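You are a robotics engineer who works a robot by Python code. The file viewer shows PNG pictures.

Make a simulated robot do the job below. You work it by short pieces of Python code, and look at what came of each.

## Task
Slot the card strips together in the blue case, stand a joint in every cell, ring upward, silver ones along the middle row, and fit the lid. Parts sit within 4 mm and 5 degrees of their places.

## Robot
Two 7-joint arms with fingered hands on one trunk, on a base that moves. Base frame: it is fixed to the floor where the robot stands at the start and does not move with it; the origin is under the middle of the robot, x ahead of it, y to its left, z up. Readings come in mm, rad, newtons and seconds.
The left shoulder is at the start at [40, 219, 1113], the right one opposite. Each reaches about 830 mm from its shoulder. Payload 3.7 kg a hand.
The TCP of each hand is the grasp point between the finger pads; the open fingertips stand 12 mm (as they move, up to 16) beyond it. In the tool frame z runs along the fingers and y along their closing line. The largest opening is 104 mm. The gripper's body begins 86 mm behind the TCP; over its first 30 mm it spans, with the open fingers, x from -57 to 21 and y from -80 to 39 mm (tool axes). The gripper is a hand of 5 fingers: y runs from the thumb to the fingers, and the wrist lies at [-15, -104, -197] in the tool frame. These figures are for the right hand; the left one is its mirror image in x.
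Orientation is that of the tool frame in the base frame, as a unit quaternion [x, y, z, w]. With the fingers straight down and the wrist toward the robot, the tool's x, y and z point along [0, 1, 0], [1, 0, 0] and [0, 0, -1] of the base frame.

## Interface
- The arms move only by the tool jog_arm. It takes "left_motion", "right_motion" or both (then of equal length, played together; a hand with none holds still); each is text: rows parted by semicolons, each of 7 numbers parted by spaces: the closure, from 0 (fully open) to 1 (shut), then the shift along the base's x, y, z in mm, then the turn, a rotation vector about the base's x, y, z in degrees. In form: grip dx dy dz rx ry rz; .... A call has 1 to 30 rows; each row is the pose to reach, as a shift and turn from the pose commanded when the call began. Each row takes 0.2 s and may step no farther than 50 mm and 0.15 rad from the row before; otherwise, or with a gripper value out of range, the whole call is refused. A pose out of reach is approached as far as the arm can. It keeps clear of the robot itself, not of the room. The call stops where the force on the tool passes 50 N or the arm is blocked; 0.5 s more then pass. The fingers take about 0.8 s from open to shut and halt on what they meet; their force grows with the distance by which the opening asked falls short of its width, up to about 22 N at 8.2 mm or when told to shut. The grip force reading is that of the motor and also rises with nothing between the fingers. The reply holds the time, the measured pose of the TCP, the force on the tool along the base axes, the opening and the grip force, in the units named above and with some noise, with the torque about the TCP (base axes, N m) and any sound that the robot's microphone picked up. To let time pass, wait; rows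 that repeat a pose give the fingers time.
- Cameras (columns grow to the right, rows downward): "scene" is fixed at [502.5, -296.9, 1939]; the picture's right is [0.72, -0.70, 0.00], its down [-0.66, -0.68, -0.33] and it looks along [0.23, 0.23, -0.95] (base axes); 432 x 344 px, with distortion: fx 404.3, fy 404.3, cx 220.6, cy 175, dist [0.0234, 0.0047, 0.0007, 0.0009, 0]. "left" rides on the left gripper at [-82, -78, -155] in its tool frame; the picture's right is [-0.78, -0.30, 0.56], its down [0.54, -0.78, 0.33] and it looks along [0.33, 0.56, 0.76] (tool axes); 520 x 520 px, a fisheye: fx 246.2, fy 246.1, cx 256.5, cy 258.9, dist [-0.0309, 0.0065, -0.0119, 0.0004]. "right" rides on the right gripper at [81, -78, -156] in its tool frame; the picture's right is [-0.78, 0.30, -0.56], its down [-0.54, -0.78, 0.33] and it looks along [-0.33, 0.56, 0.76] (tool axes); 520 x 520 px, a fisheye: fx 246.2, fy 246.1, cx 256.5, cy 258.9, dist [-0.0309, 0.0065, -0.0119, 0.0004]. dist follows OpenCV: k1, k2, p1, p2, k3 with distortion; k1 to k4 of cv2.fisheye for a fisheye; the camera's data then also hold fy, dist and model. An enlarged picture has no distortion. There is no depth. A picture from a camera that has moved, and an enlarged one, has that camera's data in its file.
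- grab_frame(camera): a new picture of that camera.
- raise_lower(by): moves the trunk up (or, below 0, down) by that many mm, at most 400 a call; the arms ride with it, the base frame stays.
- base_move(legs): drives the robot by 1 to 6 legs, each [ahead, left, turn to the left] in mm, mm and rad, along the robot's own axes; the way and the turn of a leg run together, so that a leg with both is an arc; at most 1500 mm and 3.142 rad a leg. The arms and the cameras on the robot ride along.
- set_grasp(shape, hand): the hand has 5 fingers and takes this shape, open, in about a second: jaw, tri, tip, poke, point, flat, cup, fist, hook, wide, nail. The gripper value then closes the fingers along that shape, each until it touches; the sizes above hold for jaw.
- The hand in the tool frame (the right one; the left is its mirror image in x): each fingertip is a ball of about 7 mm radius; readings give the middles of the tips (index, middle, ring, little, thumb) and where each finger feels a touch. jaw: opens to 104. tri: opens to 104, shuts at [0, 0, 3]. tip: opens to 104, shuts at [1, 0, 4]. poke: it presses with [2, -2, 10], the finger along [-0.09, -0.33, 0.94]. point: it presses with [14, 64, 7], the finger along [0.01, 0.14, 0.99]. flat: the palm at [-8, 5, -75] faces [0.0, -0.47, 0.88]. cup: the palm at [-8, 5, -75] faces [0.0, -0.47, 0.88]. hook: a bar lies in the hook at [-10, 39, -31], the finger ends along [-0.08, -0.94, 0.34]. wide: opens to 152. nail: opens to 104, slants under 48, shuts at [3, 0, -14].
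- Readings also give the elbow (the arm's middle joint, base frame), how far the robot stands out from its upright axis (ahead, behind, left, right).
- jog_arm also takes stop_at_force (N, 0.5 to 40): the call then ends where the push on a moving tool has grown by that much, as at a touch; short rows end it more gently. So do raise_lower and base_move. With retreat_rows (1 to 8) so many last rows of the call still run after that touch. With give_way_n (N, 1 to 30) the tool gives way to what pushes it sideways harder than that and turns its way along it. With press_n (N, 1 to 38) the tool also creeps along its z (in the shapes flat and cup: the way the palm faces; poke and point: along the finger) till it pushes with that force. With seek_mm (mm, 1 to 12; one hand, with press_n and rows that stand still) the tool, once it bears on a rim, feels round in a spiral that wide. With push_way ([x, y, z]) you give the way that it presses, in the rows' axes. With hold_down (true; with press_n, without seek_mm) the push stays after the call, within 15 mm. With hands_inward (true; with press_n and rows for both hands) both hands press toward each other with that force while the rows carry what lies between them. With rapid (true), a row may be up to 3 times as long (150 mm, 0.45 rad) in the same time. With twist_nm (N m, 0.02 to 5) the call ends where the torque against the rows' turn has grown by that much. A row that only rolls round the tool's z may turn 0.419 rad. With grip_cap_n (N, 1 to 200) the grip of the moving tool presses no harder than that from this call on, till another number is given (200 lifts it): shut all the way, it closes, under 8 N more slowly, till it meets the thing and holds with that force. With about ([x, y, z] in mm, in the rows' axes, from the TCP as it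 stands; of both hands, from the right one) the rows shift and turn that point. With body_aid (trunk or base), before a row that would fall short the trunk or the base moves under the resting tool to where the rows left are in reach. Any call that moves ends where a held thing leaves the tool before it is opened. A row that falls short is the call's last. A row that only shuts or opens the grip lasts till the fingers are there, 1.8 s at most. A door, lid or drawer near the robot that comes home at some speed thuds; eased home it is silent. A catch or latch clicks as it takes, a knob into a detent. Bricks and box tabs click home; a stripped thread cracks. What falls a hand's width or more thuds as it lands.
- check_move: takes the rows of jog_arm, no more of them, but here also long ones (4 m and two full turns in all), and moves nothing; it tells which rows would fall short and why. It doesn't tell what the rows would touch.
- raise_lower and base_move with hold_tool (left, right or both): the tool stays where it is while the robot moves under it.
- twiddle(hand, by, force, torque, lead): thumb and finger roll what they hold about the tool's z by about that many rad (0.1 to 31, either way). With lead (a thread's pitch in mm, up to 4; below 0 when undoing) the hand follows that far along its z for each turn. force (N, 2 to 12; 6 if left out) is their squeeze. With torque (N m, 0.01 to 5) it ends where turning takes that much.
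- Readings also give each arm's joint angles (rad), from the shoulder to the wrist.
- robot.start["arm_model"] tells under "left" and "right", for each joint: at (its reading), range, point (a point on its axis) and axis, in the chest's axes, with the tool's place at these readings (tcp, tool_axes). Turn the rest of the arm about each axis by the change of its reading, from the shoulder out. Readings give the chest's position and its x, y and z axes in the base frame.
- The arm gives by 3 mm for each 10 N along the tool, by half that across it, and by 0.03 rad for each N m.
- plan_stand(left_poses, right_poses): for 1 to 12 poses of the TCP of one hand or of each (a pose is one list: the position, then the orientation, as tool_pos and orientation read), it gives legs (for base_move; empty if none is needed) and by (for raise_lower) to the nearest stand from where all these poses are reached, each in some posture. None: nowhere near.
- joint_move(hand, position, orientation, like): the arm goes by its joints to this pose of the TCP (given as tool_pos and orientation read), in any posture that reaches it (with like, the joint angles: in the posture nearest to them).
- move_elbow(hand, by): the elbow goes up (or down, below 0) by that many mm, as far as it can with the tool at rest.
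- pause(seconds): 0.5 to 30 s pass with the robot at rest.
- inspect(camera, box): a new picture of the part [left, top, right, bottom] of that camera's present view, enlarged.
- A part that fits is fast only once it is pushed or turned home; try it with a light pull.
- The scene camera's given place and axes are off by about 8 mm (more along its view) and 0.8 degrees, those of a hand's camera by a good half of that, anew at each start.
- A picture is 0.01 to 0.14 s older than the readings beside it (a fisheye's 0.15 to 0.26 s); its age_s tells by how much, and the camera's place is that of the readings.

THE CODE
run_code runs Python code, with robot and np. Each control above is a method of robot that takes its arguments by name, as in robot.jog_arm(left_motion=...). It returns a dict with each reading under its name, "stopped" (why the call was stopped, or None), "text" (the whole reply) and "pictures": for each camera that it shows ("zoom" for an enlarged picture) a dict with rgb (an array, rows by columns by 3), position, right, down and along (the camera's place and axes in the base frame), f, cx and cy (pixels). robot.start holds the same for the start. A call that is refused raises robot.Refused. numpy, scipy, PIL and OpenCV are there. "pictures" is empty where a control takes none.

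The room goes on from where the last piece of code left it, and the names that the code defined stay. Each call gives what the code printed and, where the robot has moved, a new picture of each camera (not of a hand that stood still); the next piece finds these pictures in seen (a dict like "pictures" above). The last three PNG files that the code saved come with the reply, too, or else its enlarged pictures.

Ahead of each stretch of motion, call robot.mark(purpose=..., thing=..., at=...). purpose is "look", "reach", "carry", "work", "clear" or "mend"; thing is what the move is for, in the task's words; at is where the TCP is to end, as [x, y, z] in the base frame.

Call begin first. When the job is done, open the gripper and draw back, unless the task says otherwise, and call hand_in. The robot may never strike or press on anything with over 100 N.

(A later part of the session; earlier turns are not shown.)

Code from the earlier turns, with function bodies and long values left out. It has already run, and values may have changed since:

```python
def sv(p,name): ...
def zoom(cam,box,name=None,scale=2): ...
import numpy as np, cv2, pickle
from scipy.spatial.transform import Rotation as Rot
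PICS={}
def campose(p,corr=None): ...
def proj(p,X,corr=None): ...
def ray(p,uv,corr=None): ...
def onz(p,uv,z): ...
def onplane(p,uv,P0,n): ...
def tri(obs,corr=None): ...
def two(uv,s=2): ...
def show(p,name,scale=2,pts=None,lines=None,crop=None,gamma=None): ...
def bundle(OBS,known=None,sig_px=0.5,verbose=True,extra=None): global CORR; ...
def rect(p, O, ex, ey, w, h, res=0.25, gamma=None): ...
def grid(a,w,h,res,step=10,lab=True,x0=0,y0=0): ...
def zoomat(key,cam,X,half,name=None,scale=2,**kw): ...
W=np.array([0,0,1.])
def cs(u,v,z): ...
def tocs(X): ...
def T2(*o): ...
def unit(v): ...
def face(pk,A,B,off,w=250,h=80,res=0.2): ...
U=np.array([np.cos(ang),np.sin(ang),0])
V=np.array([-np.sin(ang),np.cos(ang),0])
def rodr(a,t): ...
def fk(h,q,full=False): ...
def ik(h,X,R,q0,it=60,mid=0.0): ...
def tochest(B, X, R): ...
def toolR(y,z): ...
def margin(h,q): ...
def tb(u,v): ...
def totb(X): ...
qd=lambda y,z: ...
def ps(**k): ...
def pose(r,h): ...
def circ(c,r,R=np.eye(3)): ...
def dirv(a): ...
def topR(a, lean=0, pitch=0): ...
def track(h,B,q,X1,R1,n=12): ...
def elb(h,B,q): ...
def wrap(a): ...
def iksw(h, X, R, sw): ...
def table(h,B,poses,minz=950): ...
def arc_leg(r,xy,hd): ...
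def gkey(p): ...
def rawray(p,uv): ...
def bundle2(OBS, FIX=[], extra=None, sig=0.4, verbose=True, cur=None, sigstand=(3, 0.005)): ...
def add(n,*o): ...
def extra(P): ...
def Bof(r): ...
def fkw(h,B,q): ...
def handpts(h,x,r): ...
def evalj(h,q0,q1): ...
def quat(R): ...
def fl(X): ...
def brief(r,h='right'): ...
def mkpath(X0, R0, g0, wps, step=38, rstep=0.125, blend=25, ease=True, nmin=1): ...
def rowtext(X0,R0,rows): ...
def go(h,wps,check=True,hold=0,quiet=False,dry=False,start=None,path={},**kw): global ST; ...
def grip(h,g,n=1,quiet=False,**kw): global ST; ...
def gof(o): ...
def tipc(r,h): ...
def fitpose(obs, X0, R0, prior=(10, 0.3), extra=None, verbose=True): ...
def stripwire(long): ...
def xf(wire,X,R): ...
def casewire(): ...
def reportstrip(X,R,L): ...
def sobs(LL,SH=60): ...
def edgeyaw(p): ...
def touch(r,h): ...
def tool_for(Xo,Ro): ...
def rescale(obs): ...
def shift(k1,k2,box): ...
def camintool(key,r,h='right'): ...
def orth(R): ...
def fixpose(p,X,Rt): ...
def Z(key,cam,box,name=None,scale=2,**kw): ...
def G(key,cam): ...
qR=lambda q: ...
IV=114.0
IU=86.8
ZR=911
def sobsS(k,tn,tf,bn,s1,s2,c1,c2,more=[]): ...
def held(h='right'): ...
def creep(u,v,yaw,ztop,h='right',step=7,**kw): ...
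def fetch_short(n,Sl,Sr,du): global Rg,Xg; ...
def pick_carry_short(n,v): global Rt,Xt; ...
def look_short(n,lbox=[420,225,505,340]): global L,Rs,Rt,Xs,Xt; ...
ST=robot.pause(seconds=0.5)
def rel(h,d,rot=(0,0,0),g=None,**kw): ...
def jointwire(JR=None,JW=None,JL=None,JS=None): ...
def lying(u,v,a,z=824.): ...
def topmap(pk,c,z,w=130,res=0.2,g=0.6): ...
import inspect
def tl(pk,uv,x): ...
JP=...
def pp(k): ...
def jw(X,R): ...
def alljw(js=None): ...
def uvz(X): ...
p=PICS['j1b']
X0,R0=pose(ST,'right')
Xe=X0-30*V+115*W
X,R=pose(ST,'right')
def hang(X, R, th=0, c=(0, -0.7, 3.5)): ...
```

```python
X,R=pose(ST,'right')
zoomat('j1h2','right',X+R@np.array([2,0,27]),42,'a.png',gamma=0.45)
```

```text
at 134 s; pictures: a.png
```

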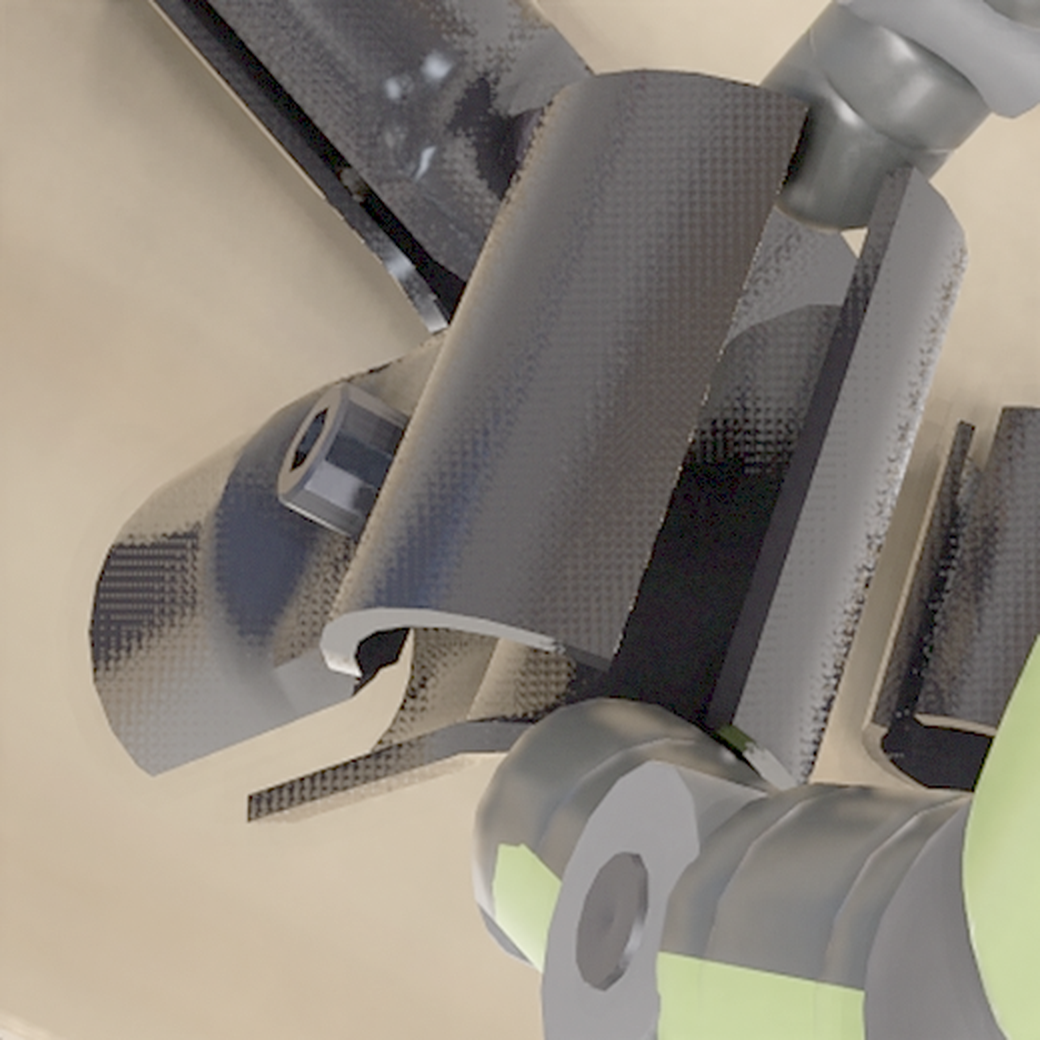

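```python
from scipy.optimize import least_squares
RH0=np.array([[0,1,0],[0,0,-1],[-1,0,0]],float).T
def fithang(pk,pts,circ_pts=(),yc=-0.8,free=True,verbose=True,flip=1):
    # pts: dict name->uv2x ; model in joint frame with near end x=-20, +x tool side z<0
    p=PICS[pk]; Xt,Rt=pose(ST,'right')
    def model(q):
        g,g2,L,hb=q[6:10]; y=np.sqrt(15.6**2-g*g); x2=np.sqrt(15.8**2-g2*g2)
        return dict(A=(20,y,-g),B=(-20,y,-g),C=(20,y,g),D=(-20,y,g),E=(-x2,-L,-g2),F=(-x2,-L,g2),H=(0,-30.6,-hb))
    def ps(q): return Xt+Rt@q[:3],Rt@Rot.from_rotvec(q[3:6]).as_matrix()@RH0
    def res(q):
        X,R=ps(q); m=model(q); o=[]
        for k,uv in pts.items(): o+=list((proj(p,(X+R@np.array(m[k]))[None])[0]-two(uv))/1.0)
        t=np.linspace(0,2*np.pi,721); C=proj(p,X+np.c_[15.8*np.cos(t),np.full(721,-q[8]),15.8*np.sin(t)]@R.T)
        for uv in circ_pts:
            d=np.linalg.norm(C-two(uv),axis=1); i=d.argmin(); tt=C[(i+1)%720]-C[i-1 if i else 719]; n=np.array([tt[1],-tt[0]])/np.linalg.norm(tt); o.append((C[i]-two(uv))@n)
        o.append((q[1]-yc)/0.5)
        s=1 if free else 0.02
        o+=list((q[6:10]-JM)/(np.array([2,2,1.5,2])*s))
        return np.array(o)
    s=least_squares(res,np.r_[0,yc,6,0,0,0,JM],x_scale=[1,1,1,.02,.02,.02,1,1,1,1])
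    q=s.x; X,R=ps(q); cov=np.linalg.inv(s.jac.T@s.jac); sd=np.sqrt(np.diag(cov))
    if verbose:
        print('ring centre tool',q[:3].round(1),'rot',np.degrees(q[3:6]).round(1),'model',q[6:].round(1),'rms',np.sqrt(np.mean(s.fun**2)).round(2),'sd',sd[:3].round(1),np.degrees(sd[3:6]).round(1))
        print('foot tool',(Rt.T@(X-q[8]*R[:,1]-Xt)).round(1),'axis uvz',np.round([R[:,1]@U,R[:,1]@V,R[2,1]],3))
    return q[:3],Rt.T@R,q[6:]
JM=np.array([4,4,76.5,15.])
Hx,HR,m_=fithang('j1h2',dict(A=(810,104),B=(613,660),C=(913,167),D=(733,725),E=(154,775),F=(248,821),H=(311,438)),[(100,690),(90,620),(105,555)])
show(PICS['j1h2'],'a.png',lines=jw(*held()),gamma=0.45)
```

```text
ring centre tool [ 2.  -0.6  8.6] rot [ 0.2 -4.9  0.4] model [ 4.3  4.6 77.  15.1] rms 1.25 sd [0.2 0.2 0.4] [0.2 0.2 0.2]
foot tool [-4.5 -1.  85.3] axis uvz [0.  0.1 1. ]
at 134 s; pictures: a.png
```

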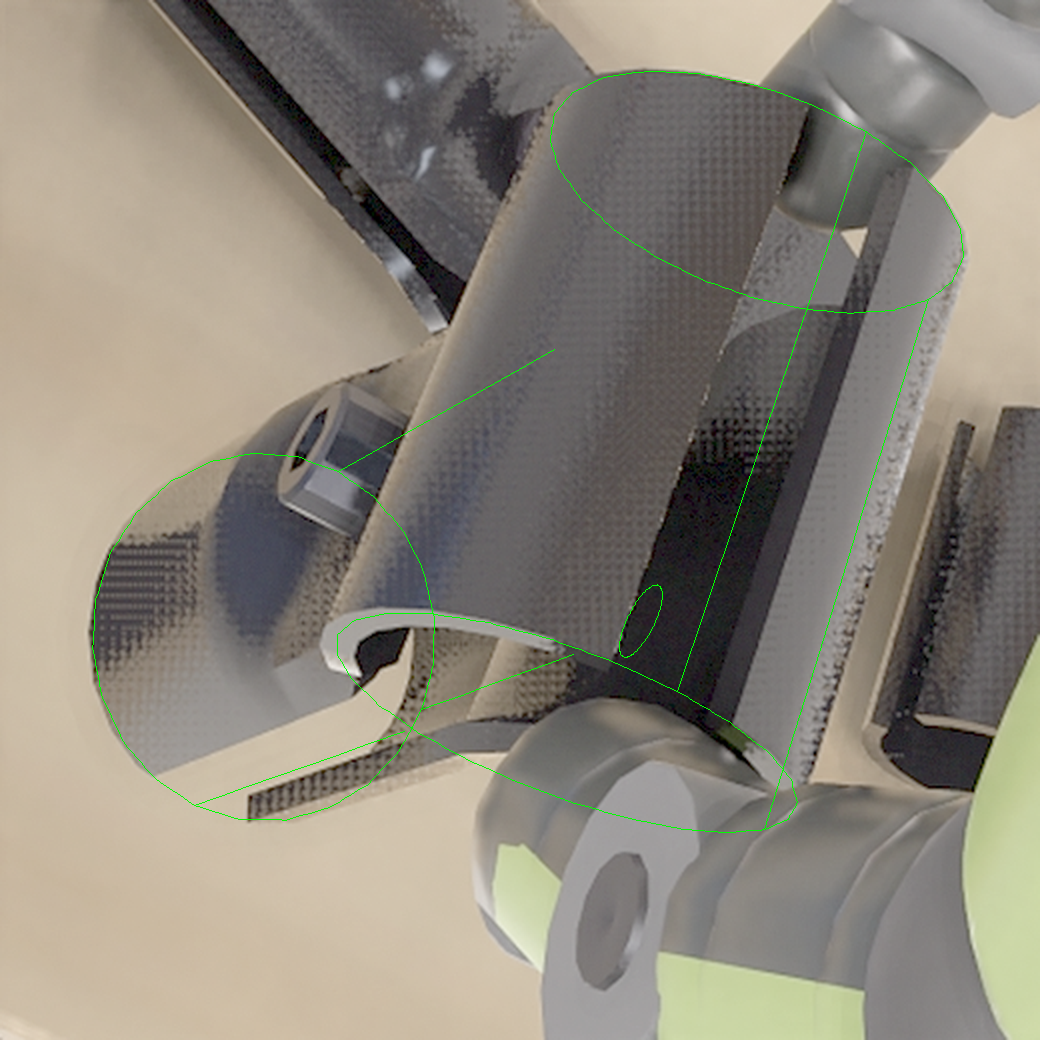

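```python
JM=np.array([4.3,4.6,77,15.1]); JL=77.; JR=15.6
ZF=806.
def handcaps(o=46):
    ty=o/2+8
    return [((0.2,ty,4),(0.5,ty+7.2,-9.5),7,8.3),((0.5,ty+7.2,-9.5),(1,ty+13,-32),8.3,9.3),((1,ty+13,-32),(2,32,-75),9.3,10),
            ((0.2,-ty,3),(0,-ty-9,-19),8,10.3),((0,-ty-9,-19),(-2,-ty-16,-48),10.3,13),((-2,-ty-16,-48),(-4,-60,-85),17,20),
            ((-9,2,-33),(-9,30,-33),8.5,8.8),((-25,-3,-40),(-25,20,-41),8.5,8.8),((-38,-3,-48),(-40,14,-48),8,8),((-9,30,-33),(-12,28,-75),9,10),((-40,14,-48),(-45,15,-80),8,10)]
def handsph(o=46):
    S=[]
    for a,b,r1,r2 in handcaps(o):
        for t in np.linspace(0,1,7): S.append(np.r_[np.array(a)*(1-t)+np.array(b)*t,r1*(1-t)+r2*t])
    return np.array(S)
HS=handsph()
CU=[-55.6,0,55.6]; CV=[83,27.3,-27.3,-83]
CELL={n+str(j+1):(CU[i],CV[j]) for i,n in enumerate('NMF') for j in range(4)}
B3=np.stack([U,V,W],1)
def clear(cell,yaw,lean,others,up=5.,det=False):
    R=B3.T@topR(yaw,lean); c=np.r_[CELL[cell],ZF+JL+up]   # pinch point
    Q=(HS[:,:3]-[0,0,3.5])@R.T+c; r=HS[:,3]
    Q=np.vstack([Q+[0,0,dz] for dz in (0,10,20,35)]); r=np.tile(r,4)
    def ring(d,z):  # d: inward distance to wall's inner face
        dx=np.maximum(d,0)+np.maximum(-d-4.5,0); return np.hypot(dx,np.maximum(z-ZR,0))
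    dw=min((ring(IU-np.abs(Q[:,0]),Q[:,2])-r).min(),(ring(IV-np.abs(Q[:,1]),Q[:,2])-r).min())
    dn=99
    for k,yw in others.items():
        d=Q-np.r_[CELL[k],ZF+JL]; a=np.array([np.cos(np.radians(yw)),np.sin(np.radians(yw)),0]); s=d@a
        rad=np.linalg.norm(d-s[:,None]*a,axis=1)
        dn=min(dn,(np.hypot(np.maximum(np.abs(s)-20,0),np.maximum(rad-15.8,0))-r).min())
    return (dw,dn) if det else min(dw,dn)
for cell in CELL:
    out=[]
    for yaw in range(-45,181,15):
        out.append('%d:%s'%(yaw,'/'.join('%.0f'%min(clear(cell,yaw,l,{}),30) for l in (-20,0,20))))
    print(cell,' '.join(out))
```

```text
N1 -45:-10/-8/-10 -30:-10/-10/-10 -15:-9/-10/-10 0:-9/-9/-9 15:-10/-9/-9 30:-10/-10/-10 45:-2/-7/-10 60:-9/-9/-8 75:-8/-8/-8 90:-8/-8/-8 105:-8/-8/-8 120:-8/-9/-9 135:-9/-7/-9 150:-9/-9/-8 165:-8/-8/-8 180:-8/-8/-8
N2 -45:-10/-7/-2 -30:-10/-10/-10 -15:-9/-10/-10 0:-9/-9/-9 15:-10/-9/-9 30:-10/-10/-10 45:-2/-7/-10 60:8/1/-7 75:15/11/1 90:23/21/11 105:16/11/2 120:7/1/-6 135:-1/-7/-9 150:-9/-9/-8 165:-8/-8/-8 180:-8/-8/-8
N3 -45:-10/-7/-2 -30:-10/-10/-10 -15:-9/-10/-10 0:-9/-9/-9 15:-10/-9/-9 30:-10/-10/-10 45:-2/-7/-10 60:8/1/-7 75:15/11/1 90:23/21/11 105:16/11/2 120:7/1/-6 135:-1/-7/-9 150:-9/-9/-8 165:-8/-8/-8 180:-8/-8/-8
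N4 -45:-10/-7/-2 -30:-10/-10/-10 -15:-9/-10/-10 0:-9/-9/-9 15:-10/-9/-9 30:-10/-10/-10 45:-10/-8/-10 60:-10/-10/-10 75:-9/-9/-10 90:-9/-9/-9 105:-10/-9/-9 120:-10/-10/-10 135:-2/-8/-10 150:-9/-9/-8 165:-8/-8/-8 180:-8/-8/-8
M1 -45:-2/-8/-10 -30:7/1/-7 -15:15/10/1 0:23/21/11 15:16/11/2 30:7/1/-6 45:-1/-7/-9 60:-9/-9/-8 75:-8/-8/-8 90:-8/-8/-8 105:-8/-8/-8 120:-8/-9/-9 135:-9/-6/-1 150:-5/2/8 165:-0/11/16 180:1/13/23
M2 -45:30/30/30 -30:27/30/30 -15:27/30/30 0:30/30/30 15:30/30/29 30:30/30/29 45:30/30/30 60:26/30/30 75:24/30/30 90:25/30/30 105:29/30/30 120:30/30/30 135:30/30/30 150:25/30/30 165:23/30/30 180:25/30/30
M3 -45:30/30/30 -30:25/30/30 -15:23/30/30 0:25/30/30 15:29/30/29 30:30/30/29 45:30/30/30 60:26/30/30 75:24/30/30 90:25/30/30 105:29/30/28 120:30/30/29 135:30/30/30 150:27/30/30 165:27/30/30 180:30/30/30
M4 -45:-9/-6/-1 -30:-5/2/8 -15:-0/11/16 0:1/13/23 15:0/10/15 30:-7/0/7 45:-10/-8/-2 60:-10/-10/-10 75:-9/-9/-10 90:-9/-9/-9 105:-10/-9/-9 120:-10/-10/-10 135:-2/-8/-10 150:7/1/-7 165:15/10/1 180:23/21/11
F1 -45:-2/-8/-10 -30:-9/-9/-8 -15:-8/-8/-8 0:-8/-8/-8 15:-8/-8/-8 30:-8/-9/-9 45:-9/-7/-9 60:-9/-9/-8 75:-8/-8/-8 90:-8/-8/-8 105:-8/-8/-8 120:-8/-9/-9 135:-10/-7/-2 150:-10/-10/-10 165:-9/-10/-10 180:-9/-9/-9
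F2 -45:-1/-7/-9 -30:-9/-9/-8 -15:-8/-8/-8 0:-8/-8/-8 15:-8/-8/-8 30:-8/-9/-9 45:-9/-6/-1 60:-5/3/8 75:-0/11/16 90:1/13/24 105:0/10/16 120:-7/0/8 135:-10/-7/-2 150:-10/-10/-10 165:-9/-10/-10 180:-9/-9/-9
F3 -45:-1/-7/-9 -30:-9/-9/-8 -15:-8/-8/-8 0:-8/-8/-8 15:-8/-8/-8 30:-8/-9/-9 45:-9/-6/-1 60:-5/3/8 75:-0/11/16 90:1/13/24 105:0/10/16 120:-7/0/8 135:-10/-7/-2 150:-10/-10/-10 165:-9/-10/-10 180:-9/-9/-9
F4 -45:-9/-7/-9 -30:-9/-9/-8 -15:-8/-8/-8 0:-8/-8/-8 15:-8/-8/-8 30:-8/-9/-9 45:-10/-8/-2 60:-10/-10/-10 75:-9/-9/-10 90:-9/-9/-9 105:-10/-9/-9 120:-10/-10/-10 135:-10/-8/-10 150:-10/-10/-10 165:-9/-10/-10 180:-9/-9/-9
at 134 s; pictures: none, as the robot has not moved
```

```python
HS=handsph(42)
def clear(cell,yaw,lean,others,up=5.,det=False,off=(0,0)):
    R=B3.T@topR(yaw,lean); c=np.r_[np.array(CELL[cell])+off,ZF+JL+up]
    Q=(HS[:,:3]-[0,0,3.5])@R.T+c; r=HS[:,3]
    Q=np.vstack([Q+[0,0,dz] for dz in (0,10,20,35)]); r=np.tile(r,4)
    def ring(d,z):
        dx=np.maximum(d,0)+np.maximum(-d-4.5,0); return np.hypot(dx,np.maximum(z-ZR,0))
    dw=min((ring(IU-np.abs(Q[:,0]),Q[:,2])-r).min(),(ring(IV-np.abs(Q[:,1]),Q[:,2])-r).min())
    dn=99
    for k,yw in others.items():
        d=Q-np.r_[CELL[k],ZF+JL]; a=np.array([np.cos(np.radians(yw)),np.sin(np.radians(yw)),0]); s=d@a
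        rad=np.linalg.norm(d-s[:,None]*a,axis=1)
        dn=min(dn,(np.hypot(np.maximum(np.abs(s)-20,0),np.maximum(rad-15.8,0))-r).min())
    return (dw,dn) if det else min(dw,dn)
for up in (6,10):
  for o in (0,3.3):
    for yaw in (42,45,48):
        print('up',up,'off',o,'yaw',yaw,[round(clear('F4',yaw,l,{},up,off=(-o,o)),1) for l in (15,20,25,30,35,40)], 'N1',[round(clear('N1',yaw,-l,{},up,off=(o,-o)),1) for l in (15,20,25,30,35,40)])
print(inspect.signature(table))
B=Bof(ST)
for cell,yaw,lean in [('F4',45,30),('F1',135,30),('F1',-45,-30),('N1',45,-30),('N4',-45,30),('N4',135,-30)]:
    ps=[(cs(*CELL[cell],z),topR(yaw,lean)) for z in (1010,892)]
    X0,R0=pose(ST,'right')
    rows=[]
    for Xp,Rp in ps: rows.append('1 '+' '.join('%.1f'%x for x in np.r_[Xp-X0,np.degrees(Rot.from_matrix(Rp@R0.T).as_rotvec())]))
    print(cell,yaw,lean,robot.check_move(right_motion='; '.join(rows))['text'][:400])
```

```text
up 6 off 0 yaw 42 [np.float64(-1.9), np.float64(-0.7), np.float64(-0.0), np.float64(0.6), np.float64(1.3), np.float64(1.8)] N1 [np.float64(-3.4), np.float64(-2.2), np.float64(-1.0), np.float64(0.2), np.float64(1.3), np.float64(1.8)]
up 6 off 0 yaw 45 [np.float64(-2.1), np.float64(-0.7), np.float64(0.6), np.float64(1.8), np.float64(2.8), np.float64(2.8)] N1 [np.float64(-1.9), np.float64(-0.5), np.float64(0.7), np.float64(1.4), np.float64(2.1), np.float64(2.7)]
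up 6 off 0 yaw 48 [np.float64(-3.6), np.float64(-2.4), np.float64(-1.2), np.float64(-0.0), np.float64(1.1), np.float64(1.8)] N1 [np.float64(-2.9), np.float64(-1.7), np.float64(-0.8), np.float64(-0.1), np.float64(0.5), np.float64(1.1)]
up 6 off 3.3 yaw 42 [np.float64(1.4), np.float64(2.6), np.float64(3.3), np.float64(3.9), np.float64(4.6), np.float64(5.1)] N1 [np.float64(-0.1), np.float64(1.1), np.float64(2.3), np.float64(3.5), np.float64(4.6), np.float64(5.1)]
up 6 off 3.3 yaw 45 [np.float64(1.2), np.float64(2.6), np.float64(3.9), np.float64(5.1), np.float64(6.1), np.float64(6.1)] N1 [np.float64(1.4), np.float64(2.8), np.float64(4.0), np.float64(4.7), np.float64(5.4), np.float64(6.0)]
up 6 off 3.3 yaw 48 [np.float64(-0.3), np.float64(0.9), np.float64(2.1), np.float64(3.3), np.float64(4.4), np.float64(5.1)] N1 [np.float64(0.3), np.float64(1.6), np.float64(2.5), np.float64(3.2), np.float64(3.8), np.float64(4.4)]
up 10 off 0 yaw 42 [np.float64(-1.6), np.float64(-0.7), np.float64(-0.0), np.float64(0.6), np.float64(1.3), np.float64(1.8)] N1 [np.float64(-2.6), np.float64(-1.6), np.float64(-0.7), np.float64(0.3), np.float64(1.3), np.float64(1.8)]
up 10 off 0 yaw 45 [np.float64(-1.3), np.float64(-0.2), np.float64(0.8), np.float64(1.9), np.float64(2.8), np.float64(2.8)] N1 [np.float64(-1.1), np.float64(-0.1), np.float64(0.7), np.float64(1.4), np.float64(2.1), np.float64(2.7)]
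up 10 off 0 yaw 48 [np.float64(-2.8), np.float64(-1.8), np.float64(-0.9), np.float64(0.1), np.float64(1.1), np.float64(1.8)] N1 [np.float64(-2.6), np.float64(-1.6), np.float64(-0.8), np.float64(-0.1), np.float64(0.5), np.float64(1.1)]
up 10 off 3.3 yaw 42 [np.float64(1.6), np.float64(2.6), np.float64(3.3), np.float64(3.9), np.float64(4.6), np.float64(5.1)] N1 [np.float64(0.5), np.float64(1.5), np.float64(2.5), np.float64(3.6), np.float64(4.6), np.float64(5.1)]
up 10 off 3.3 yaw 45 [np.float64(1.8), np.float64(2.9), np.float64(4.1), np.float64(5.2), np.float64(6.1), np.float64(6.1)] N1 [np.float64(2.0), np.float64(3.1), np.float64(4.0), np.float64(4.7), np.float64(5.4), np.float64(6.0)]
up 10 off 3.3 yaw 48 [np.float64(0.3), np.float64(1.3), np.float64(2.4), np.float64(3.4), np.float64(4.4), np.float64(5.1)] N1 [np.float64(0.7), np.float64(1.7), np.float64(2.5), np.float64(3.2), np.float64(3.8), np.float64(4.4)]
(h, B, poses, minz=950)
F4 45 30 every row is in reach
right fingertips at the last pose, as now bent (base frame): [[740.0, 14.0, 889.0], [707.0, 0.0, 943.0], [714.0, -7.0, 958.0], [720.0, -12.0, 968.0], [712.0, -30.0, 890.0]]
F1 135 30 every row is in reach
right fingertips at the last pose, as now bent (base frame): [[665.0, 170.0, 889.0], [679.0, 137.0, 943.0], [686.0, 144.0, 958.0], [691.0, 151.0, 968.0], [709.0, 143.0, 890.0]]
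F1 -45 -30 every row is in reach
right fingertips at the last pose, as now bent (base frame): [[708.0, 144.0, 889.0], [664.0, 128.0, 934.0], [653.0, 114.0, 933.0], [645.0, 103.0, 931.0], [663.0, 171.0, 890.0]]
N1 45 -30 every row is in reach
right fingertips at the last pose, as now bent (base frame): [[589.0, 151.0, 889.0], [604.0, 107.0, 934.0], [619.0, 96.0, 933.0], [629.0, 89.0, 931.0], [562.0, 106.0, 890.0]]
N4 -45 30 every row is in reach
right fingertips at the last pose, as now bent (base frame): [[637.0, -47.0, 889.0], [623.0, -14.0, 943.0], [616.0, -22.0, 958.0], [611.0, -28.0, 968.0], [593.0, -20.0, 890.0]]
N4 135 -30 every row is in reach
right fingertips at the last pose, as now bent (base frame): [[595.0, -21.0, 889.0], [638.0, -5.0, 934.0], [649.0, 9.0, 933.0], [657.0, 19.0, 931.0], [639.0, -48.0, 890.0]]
at 134 s; pictures: scene
```

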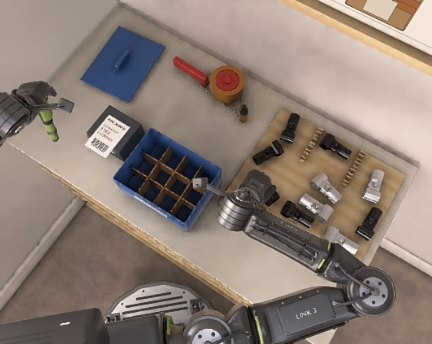

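```python
import itertools, functools
YAWS=list(range(-45,136,15))+[22,37,52,68,112,-22,-37,128]; LEANS=[-30,-20,-10,0,10,20,30]
@functools.lru_cache(None)
def cw(cell,yaw,lean): return clear(cell,yaw,lean,{},6)
@functools.lru_cache(None)
def cn(cell,yaw,lean,k,yk): return clear(cell,yaw,lean,{k:yk},6,det=True)[1]
def near(a,b): return np.abs(np.array(CELL[a])-CELL[b]).max()<60
def evalplan(order,pl):
    o=[]
    for i,c in enumerate(order):
        y,l=pl[c]; o.append(min([cw(c,y,l)+(3 if c in('F1','F4','N1','N4') else 0)]+[cn(c,y,l,k,pl[k][0]) for k in order[:i] if near(c,k)]))
    return np.array(o)
def cost(order,pl):
    e=evalplan(order,pl); return np.sum(np.exp(-e/3))+0.0006*sum(abs(pl[c][1]) for c in order)
rng=np.random.default_rng(0); best=[]
import time; t0=time.time()
for order in (['F4','F1','N1','N4','F2','F3','N2','N3','M1','M4','M2','M3'],['F4','F3','F2','F1','N1','N2','N3','N4','M1','M4','M2','M3'],['F4','F2','F3','N2','N3','M1','M4','F1','N1','N4','M2','M3']):
    pl=dict(F4=(45,30),F1=(135,30),N1=(45,-30),N4=(-45,30),F2=(75,10),F3=(75,10),N2=(75,0),N3=(75,0),M1=(15,0),M4=(15,10),M2=(45,0),M3=(45,0))
    for it in range(2):
        for c in order:
            if c in('F1','F4','N1','N4'): continue
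            cand=[(y,l) for y in YAWS for l in LEANS if cw(c,y,l)>2]
            pl[c]=min(cand,key=lambda yl:cost(order,{**pl,c:yl}))
    print(order); print([pl[c] for c in order]); print(evalplan(order,pl).round(1),time.time()-t0)
```

```text
['F4', 'F1', 'N1', 'N4', 'F2', 'F3', 'N2', 'N3', 'M1', 'M4', 'M2', 'M3']
[(45, 30), (135, 30), (45, -30), (-45, 30), (52, 10), (60, 10), (60, -20), (128, -20), (37, -20), (-37, 10), (45, 0), (45, 0)]
[ 4.8  5.   4.4  5.   2.4  6.7  8.6  2.2  2.5  2.8 17.2  9.4] 2.234776496887207
['F4', 'F3', 'F2', 'F1', 'N1', 'N2', 'N3', 'N4', 'M1', 'M4', 'M2', 'M3']
[(45, 30), (52, 30), (60, 10), (135, 30), (45, -30), (60, -20), (52, -30), (-45, 30), (37, -20), (-37, 10), (52, 0), (37, 0)]
[ 4.8  6.1  6.8  2.   4.4  8.6  5.4  2.1  2.5  2.8 13.6 12.9] 3.7000107765197754
['F4', 'F2', 'F3', 'N2', 'N3', 'M1', 'M4', 'F1', 'N1', 'N4', 'M2', 'M3']
[(45, 30), (52, 30), (60, 10), (60, -20), (52, -30), (0, 0), (30, 30), (135, 30), (45, -30), (-45, 30), (37, 0), (52, 0)]
[ 4.8  6.1  6.7  8.6  5.4 20.7  8.9  2.1  4.4  2.1 13.3 13.3] 4.507519483566284
at 134 s; pictures: none, as the robot has not moved
```

```python
YAWS=[-45,-38,-30,-22,-15,0,15,22,30,38,45,52,60,68,75,90,105,112,120,128,135]
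CAND={c:[(y,l) for y in YAWS for l in LEANS if cw(c,y,l)>(1 if c in('F1','F4','N1','N4') else 3)] for c in CELL}
CAND['F4']=[(45,30)]
NB={(a,b):near(a,b) for a in CELL for b in CELL}
def evalplan(order,pl):
    o=[]
    for i,c in enumerate(order):
        y,l=pl[c]; o.append(min([cw(c,y,l)+(3 if c in('F1','F4','N1','N4') else 0)]+[cn(c,y,l,k,pl[k][0]) for k in order[:i] if NB[c,k]]))
    return np.array(o)
res=[]; t0=time.time()
for seed in range(6):
    rng=np.random.default_rng(seed)
    order=['F4']+list(rng.permutation([c for c in CELL if c!='F4'])); pl={c:CAND[c][rng.integers(len(CAND[c]))] for c in CELL}
    cur=cost(order,pl); N=5000
    for it in range(N):
        T=0.3*(0.003/0.3)**(it/N); o2=list(order); p2=dict(pl)
        if rng.random()<0.35:
            c=o2.pop(rng.integers(1,12)); o2.insert(rng.integers(1,12),c)
        else: c=o2[rng.integers(1,12)]
        if rng.random()<0.8: p2[c]=CAND[c][rng.integers(len(CAND[c]))]
        c2=cost(o2,p2)
        if c2<cur or rng.random()<np.exp((cur-c2)/T): order,pl,cur=o2,p2,c2
    res.append((cur,order,pl)); print(round(cur,2),' '.join('%s(%d,%d)%.1f'%(c,*pl[c],e) for c,e in zip(order,evalplan(order,pl))),round(time.time()-t0))
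    if time.time()-t0>40: break
```

```text
1.93 F4(45,30)4.8 M2(30,0)40.0 M3(30,10)23.9 N2(112,-20)13.0 N3(128,-30)5.4 M4(30,30)8.9 F3(60,20)9.1 M1(-15,-20)15.2 F2(52,30)6.1 N4(-45,30)2.8 N1(45,-30)2.1 F1(-45,-30)4.1 5
1.82 F4(45,30)4.8 M3(60,0)38.3 M2(15,0)25.3 M1(-15,-20)15.5 M4(30,30)8.9 F2(60,20)9.1 N2(68,-20)12.3 N1(45,-30)3.9 F1(-45,-30)4.0 F3(52,30)6.1 N3(52,-30)5.4 N4(-45,30)2.1 9
1.83 F4(45,30)4.8 M3(45,0)44.1 M2(-22,0)23.1 M1(-15,-10)14.6 F2(60,20)9.1 M4(30,30)8.9 N2(68,-10)10.3 N3(52,-30)5.4 N1(45,-30)3.9 N4(-45,30)2.1 F3(52,30)6.1 F1(-45,-30)4.0 12
1.82 F4(45,30)4.8 F2(60,30)9.6 M2(52,0)21.9 M3(22,-10)19.5 F3(52,30)6.1 N2(68,-20)12.3 M1(-15,-10)14.6 N1(45,-30)3.9 M4(30,30)8.9 F1(-45,-30)4.0 N3(52,-30)5.4 N4(-45,30)2.1 14
1.87 F4(45,30)4.8 M3(90,-10)30.7 N3(60,-20)8.6 M2(22,0)17.9 F2(60,20)9.1 M1(-15,-10)14.6 N2(52,-30)5.4 F1(-45,-30)4.0 M4(30,20)8.4 F3(52,30)6.1 N4(135,-30)2.0 N1(45,-30)3.9 16
1.83 F4(45,30)4.8 N2(68,-20)12.3 F2(60,20)9.1 M2(68,0)28.0 M3(0,-10)28.1 N3(52,-30)5.4 M4(30,30)8.9 M1(-15,-20)14.6 F3(52,30)6.1 F1(-45,-30)4.0 N1(45,-30)3.9 N4(-45,30)2.1 18
at 134 s; pictures: none, as the robot has not moved
```

```python
PIN=np.array([0.2,-0.8,3.3])
def tcp_at(Xp,R): return Xp-R@PIN
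Rp=topR(45,30); xh=dirv(45+90)
Xpin=cs(*CELL['F4'],0)+4.7*xh
robot.mark(purpose='carry',thing='black joint',at=tcp_at(Xpin+890*W,Rp).tolist())
wps=[(tcp_at(tb(706,-275)+1016*W,topR(15,8)),topR(15,8),1.0),(tcp_at(Xpin+1018*W-10*V,topR(42,27)),topR(42,27),1.0),(tcp_at(Xpin+965*W,Rp),Rp,1.0)]
r=go('right',wps,hold=3,path=dict(step=24,rstep=0.1))
X,R=pose(ST,'right')
def guess(X,R,dx=1.8,up=6.5,tilt=4.9):
    y=R[:,1]; xh=np.cross(y,-W); xh/=np.linalg.norm(xh); Rv=np.stack([xh,y,np.cross(xh,y)],1)
    return X+R@PIN+Rv@np.array([dx,0,up]),Rv@rodr([0,1,0],-np.radians(tilt))@RH0
def cardwire():
    o=[]
    for u in (27.3,-27.3): o.append(np.array([cs(u,-112,866),cs(u,112,866)]))
    for v in (0,54.6,-54.6): o.append(np.array([cs(-85,v,866),cs(85,v,866)]))
    o.append(np.array([cs(a*IU,b*IV,ZR) for a,b in ((1,1),(1,-1),(-1,-1),(-1,1),(1,1))]))
    return o
zoomat('j1p','right',X-35*W,55,'a.png',gamma=0.5,lines=jw(*guess(X,R)))
zoomat('j1q','right',X-70*W,90,'b.png',gamma=0.6,lines=cardwire())
```

```text
t 137.5 stopped None | tcp uvz [ 698.3 -174.3  969.1] case [ 51.1 -78. ] yaw 45.1 z-axis [0.354, -0.348, -0.868] | F [0.6, -0.3, -0.9] M [-0.01, -0.03, -0.03] open 37.1 gf 2.9
   q [1.83, 0.92, -1.72, 2.26, 0.95, -1.72, 1.04] elbow [ 676. -462. 1162.] chest z 1109.1 tips [[0.4, 24.5, 3.3], [-9.6, -4.7, -52.5], [-25.4, -5.9, -61.7], [-36.7, -6.7, -66.2], [0.3, -27.1, 2.4]]
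   > left_mean force: [-0.12, 0.35, 0.03]
   > right_mean force: [0.09, 0.15, -1.44]
   > right_touch: [[-0.8, 19.0, 4.1], -, -, -, [-0.1, -20.5, 3.2]]
   > right joints allow a turn about the tool's z of: [1.92, -3.84]
   err [-0.7 -0.1  1.1] [0.3, 0.08, 0.09] rows 16
at 138 s; pictures: scene, right, a.png, b.png
```

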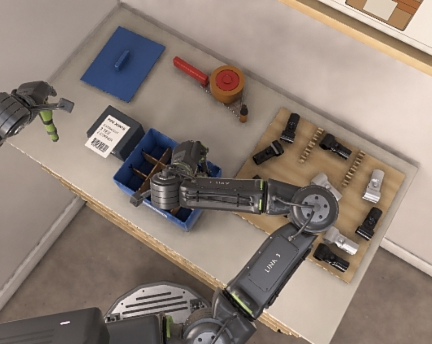

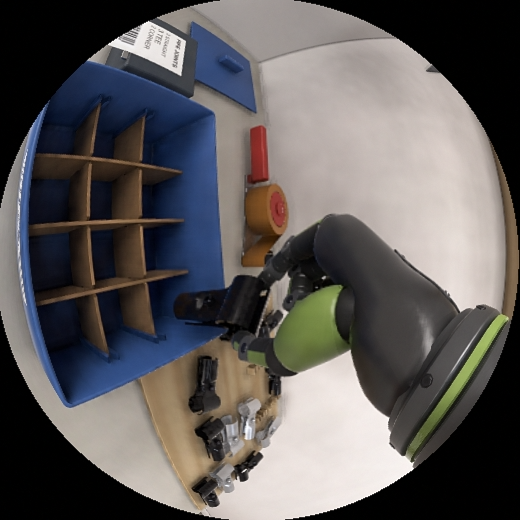

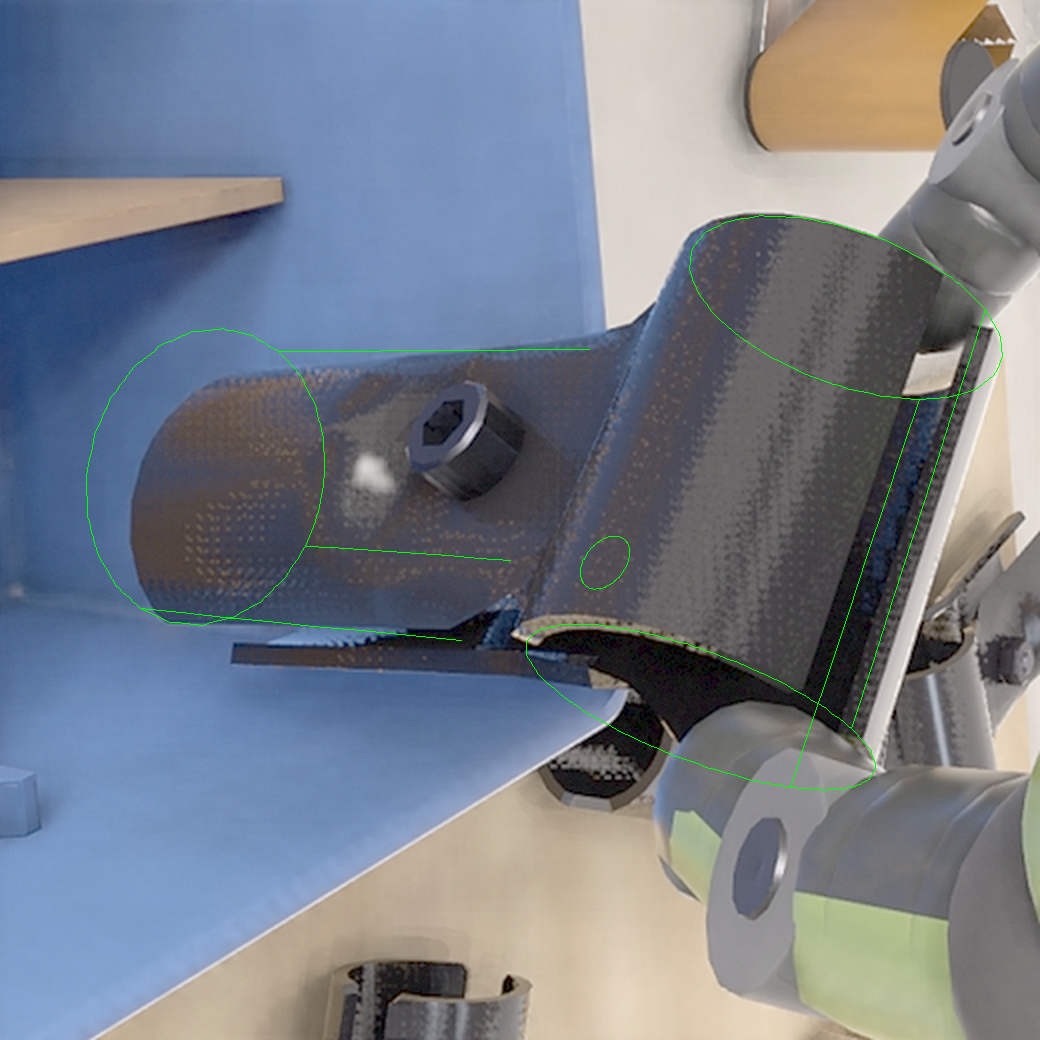

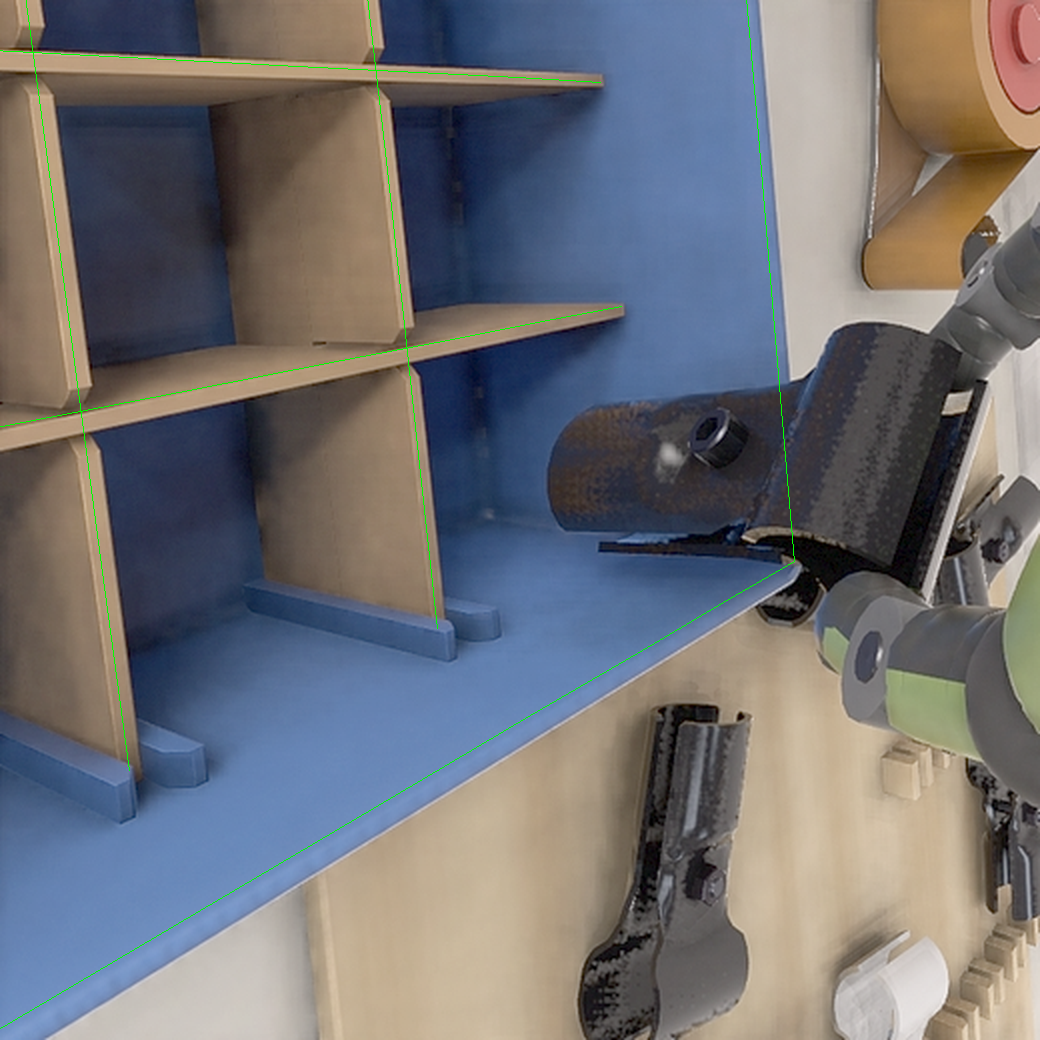

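```python
def fithang(pk,pts,circ_pts=(),yc=-0.8,free=False,verbose=True,name='a.png'):
    global Hx,HR
    p=PICS[pk]; Xt,Rt=pose(ST,'right')
    def model(q):
        g,g2,L,hb=q[6:10]; y=np.sqrt(15.6**2-g*g); x2=np.sqrt(15.8**2-g2*g2)
        return dict(A=(20,y,-g),B=(-20,y,-g),C=(20,y,g),D=(-20,y,g),E=(-x2,-L,-g2),F=(-x2,-L,g2),H=(0,-30.6,-hb),N=(0,-30.6,-14.2))
    Xg,Rg=guess(Xt,Rt,0,6,0)
    def ps(q): return Xt+Rt@q[:3],Rot.from_rotvec(q[3:6]).as_matrix()@Rg
    def res(q):
        X,R=ps(q); m=model(q); o=[]
        for k,uv in pts.items(): o+=list((proj(p,(X+R@np.array(m[k]))[None])[0]-two(uv))/1.0)
        t=np.linspace(0,2*np.pi,721); C=proj(p,X+np.c_[15.8*np.cos(t),np.full(721,-q[8]),15.8*np.sin(t)]@R.T)
        for uv in circ_pts:
            d=np.linalg.norm(C-two(uv),axis=1); i=d.argmin(); tt=C[(i+1)%720]-C[i-1 if i else 719]; n=np.array([tt[1],-tt[0]])/np.linalg.norm(tt); o.append((C[i]-two(uv))@n)
        o.append((q[1]-yc)/0.25)
        s=1 if free else 0.02
        o+=list((q[6:10]-JM)/(np.array([2,2,1.5,2])*s))
        return np.array(o)
    s=least_squares(res,np.r_[Rt.T@(Xg-Xt),0,0,0,JM],x_scale=[1,1,1,.02,.02,.02,1,1,1,1],loss='soft_l1',f_scale=2)
    q=s.x; X,R=ps(q); Hx,HR=q[:3],Rt.T@R
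    Xp=Xt+Rt@PIN; Fo=X-q[8]*R[:,1]; y=Rt[:,1]; xh=np.cross(y,-W); xh/=np.linalg.norm(xh)
    if verbose:
        print('ring centre tool',q[:3].round(1),'pinch in joint frame',(R.T@(Xp-X)).round(1),'model',q[6:].round(1),'rms',np.sqrt(np.mean(s.fun**2)).round(2))
        print('foot-pinch (xh,y,z)',np.round([(Fo-Xp)@xh,(Fo-Xp)@y,(Fo-Xp)[2]],1),'tilt top->xh %.1f, ->y %.1f'%(np.degrees(R[:,1]@xh),np.degrees(R[:,1]@y)),'foot case',np.r_[tocs(Fo)[:2],Fo[2]].round(1),'ring case',np.r_[tocs(X)[:2],X[2]].round(1))
    if name: show(p,name,lines=jw(X,R),gamma=0.5)
    return X,R
_=fithang('j1p',dict(A=(941,273),B=(805,685),C=(993,330),E=(150,622),F=(231,663),H=(445,422)),[(131,525),(150,440),(200,385)])
```

```text
ring centre tool [ 4.9 -0.5  8.7] pinch in joint frame [-0.4  6.7  2.7] model [ 4.3  4.6 77.  15.1] rms 1.99
foot-pinch (xh,y,z) [-12.6  -0.9 -82.7] tilt top->xh 10.4, ->y 0.9 foot case [ 60.1 -88.9 883.4] ring case [ 50.8 -78.3 959.1]
at 138 s; pictures: a.png
```

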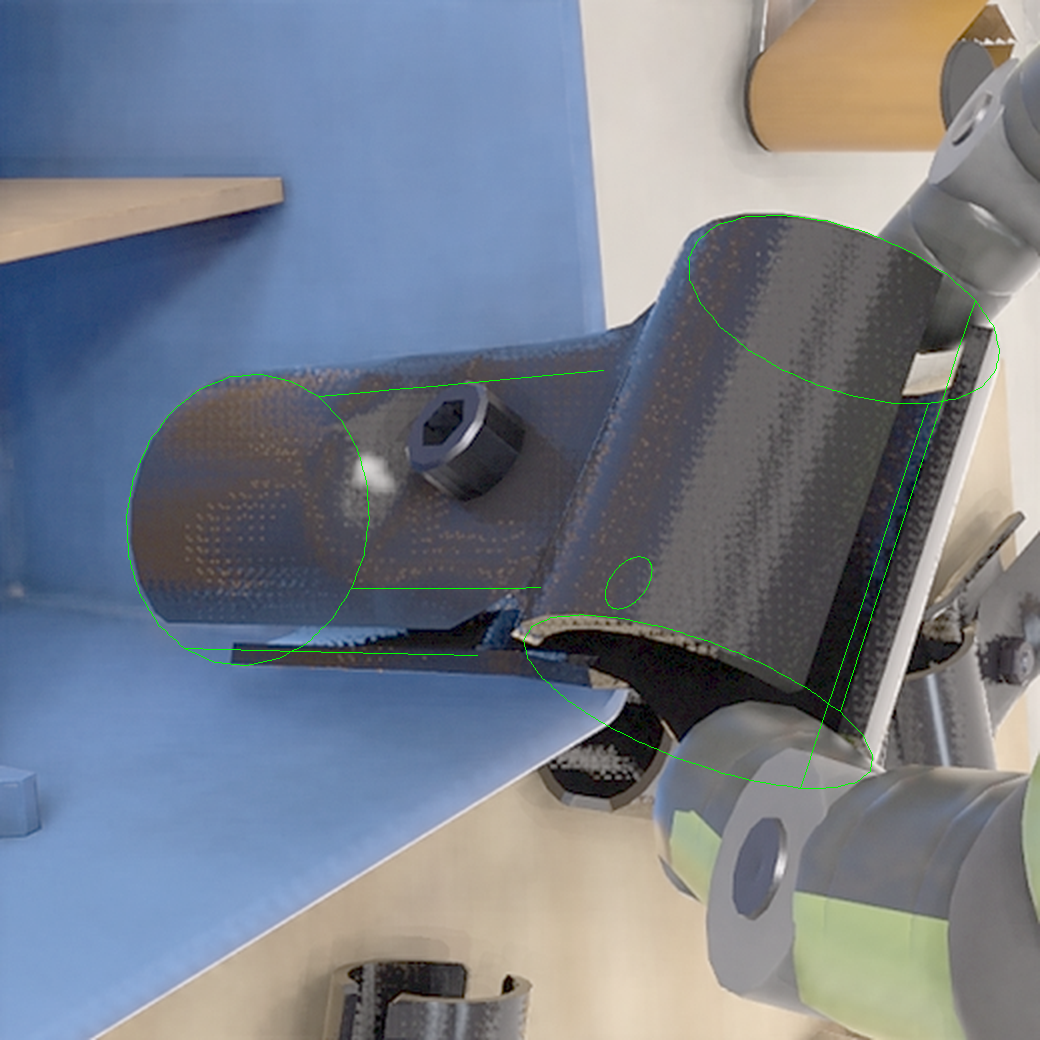

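```python
def place_pose(cell,R,zlow):
    Rj=R@HR; ax=Rj[:,1]; tilt=np.arccos(ax[2]); c=CELL[cell] if isinstance(cell,str) else cell
    Fo=cs(*c,zlow+15.8*np.sin(tilt)); X=Fo+JL*ax-R@Hx
    return X,np.degrees(tilt)
Rp=topR(45,24); Xp,tl_=place_pose('F4',Rp,806.5); print(tl_,uvz(Xp),tocs(Xp+Rp@PIN))
robot.mark(purpose='carry',thing='black joint',at=Xp.tolist())
r=go('right',[(Xp+40*W+1.5*xh,Rp,1.0),(Xp+6*W,Rp,1.0),(Xp,Rp,1.0)],hold=4,path=dict(step=12))
X,R=pose(ST,'right')
zoomat('j1r','right',X-25*W,70,'a.png',gamma=0.5,lines=jw(*held())+cardwire())
```

```text
4.810028988534652 [ 700.2 -174.3  894.5] [ 53.2 -79.4 891.4]
t 140.0 stopped None | tcp uvz [ 700.8 -174.2  893.2] case [ 53.6 -77.9] yaw 44.8 z-axis [0.289, -0.287, -0.913] | F [0.9, -0.1, -0.6] M [0.0, -0.01, 0.02] open 37.1 gf 2.6
   q [1.65, 0.98, -1.79, 2.26, 0.76, -1.56, 1.14] elbow [ 680. -472. 1126.] chest z 1114.5 tips [[0.4, 24.5, 3.3], [-9.6, -4.7, -52.5], [-25.4, -5.9, -61.7], [-36.7, -6.7, -66.2], [0.3, -27.1, 2.4]]
   > left_mean force: [0.02, 0.35, -0.35]
   > right_mean force: [0.01, -0.29, -0.52]
   > right_touch: [[0.3, 18.8, 4.0], -, -, -, [0.9, -21.3, 2.8]]
   > right joints allow a turn about the tool's z of: [1.745, -4.014]
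   err [ 0.6  0.2 -1.3] [0.1, -0.12, -0.15] rows 12
at 140 s; pictures: scene, right, a.png
```

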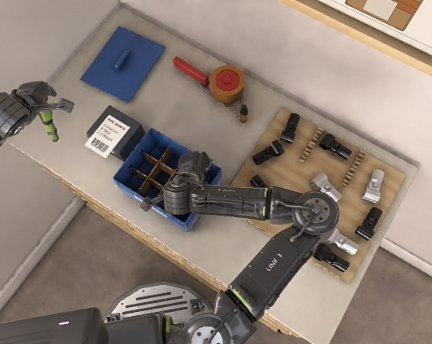

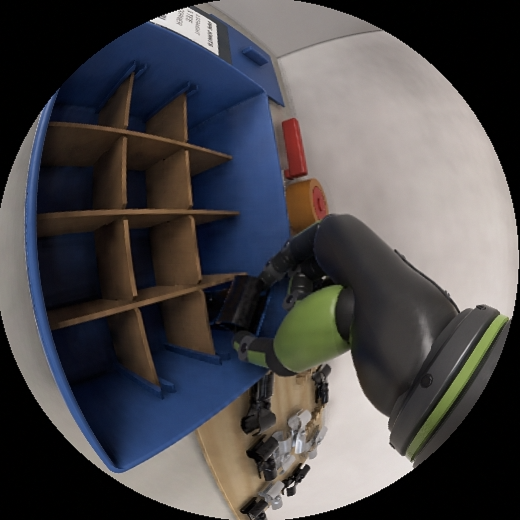

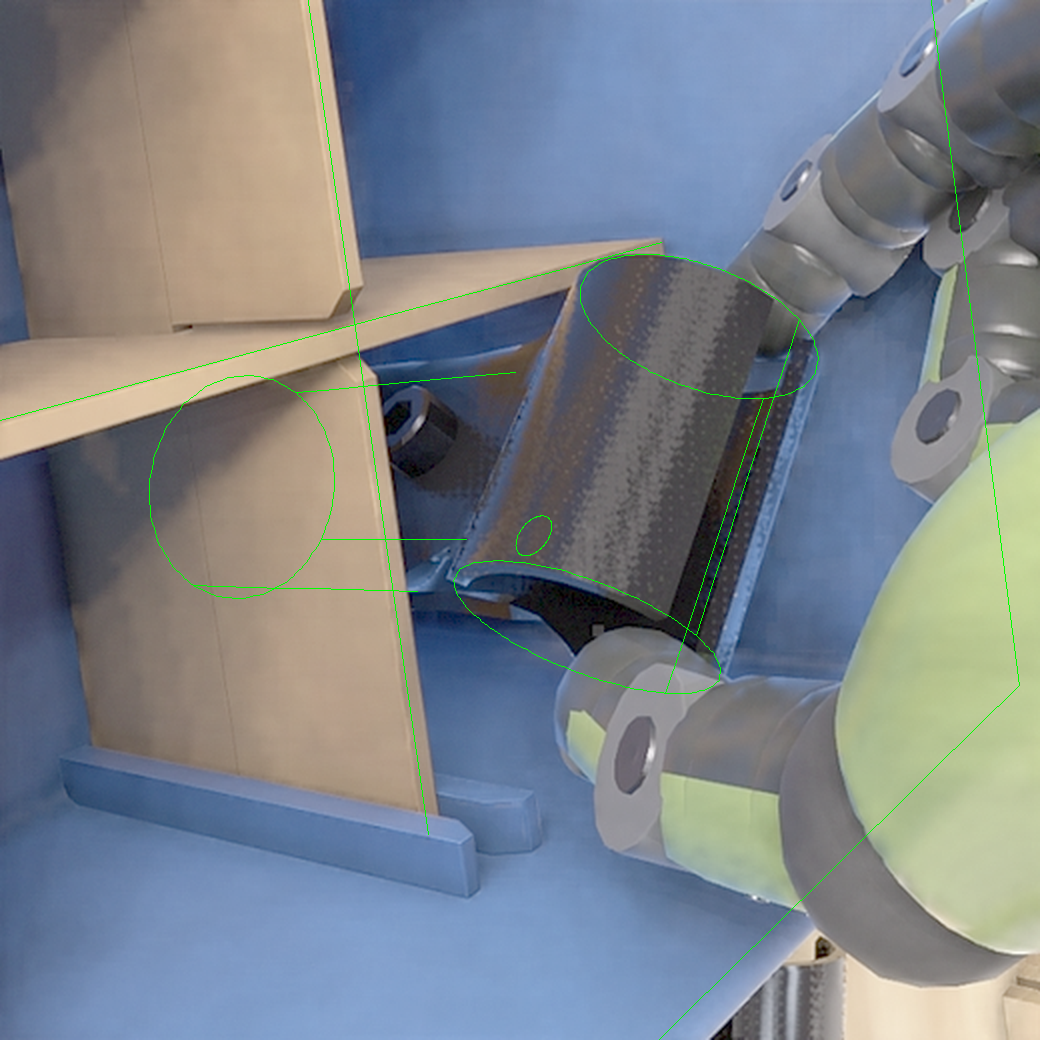

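```python
Xh,Rh=held()
robot.mark(purpose='clear',thing='black joint',at=(pose(ST,'right')[0]+100*W).tolist())
r=grip('right',gof(43),n=2)
def standing(c,yaw,z=806.): 
    y=dirv(yaw); return cs(*c,z+JL),np.stack([y,W,np.cross(y,W)],1)
X,R=pose(ST,'right')
zoomat('j1t','right',X-25*W,70,'a.png',gamma=0.5,lines=jw(*standing(CELL['F4'],45))+cardwire())
```

```text
t 141.3 stopped None | tcp uvz [ 700.9 -174.2  893.4] case [ 53.7 -77.9] yaw 44.8 z-axis [0.289, -0.287, -0.913] | F [1.1, -0.2, 0.4] M [0.0, -0.02, 0.01] open 42.6 gf 0.0
   q [1.65, 0.98, -1.79, 2.26, 0.76, -1.56, 1.14] elbow [ 680. -472. 1126.] chest z 1114.5 tips [[0.7, 27.9, 4.2], [-9.2, -3.1, -48.4], [-24.5, -7.1, -58.4], [-35.8, -7.4, -62.9], [1.2, -29.4, 2.3]]
   > left_mean force: [-0.39, 0.01, -0.33]
   > right_mean force: [-0.03, 0.02, -0.2]
   > right joints allow a turn about the tool's z of: [1.745, -4.014]
at 141 s; pictures: scene, right, a.png
```

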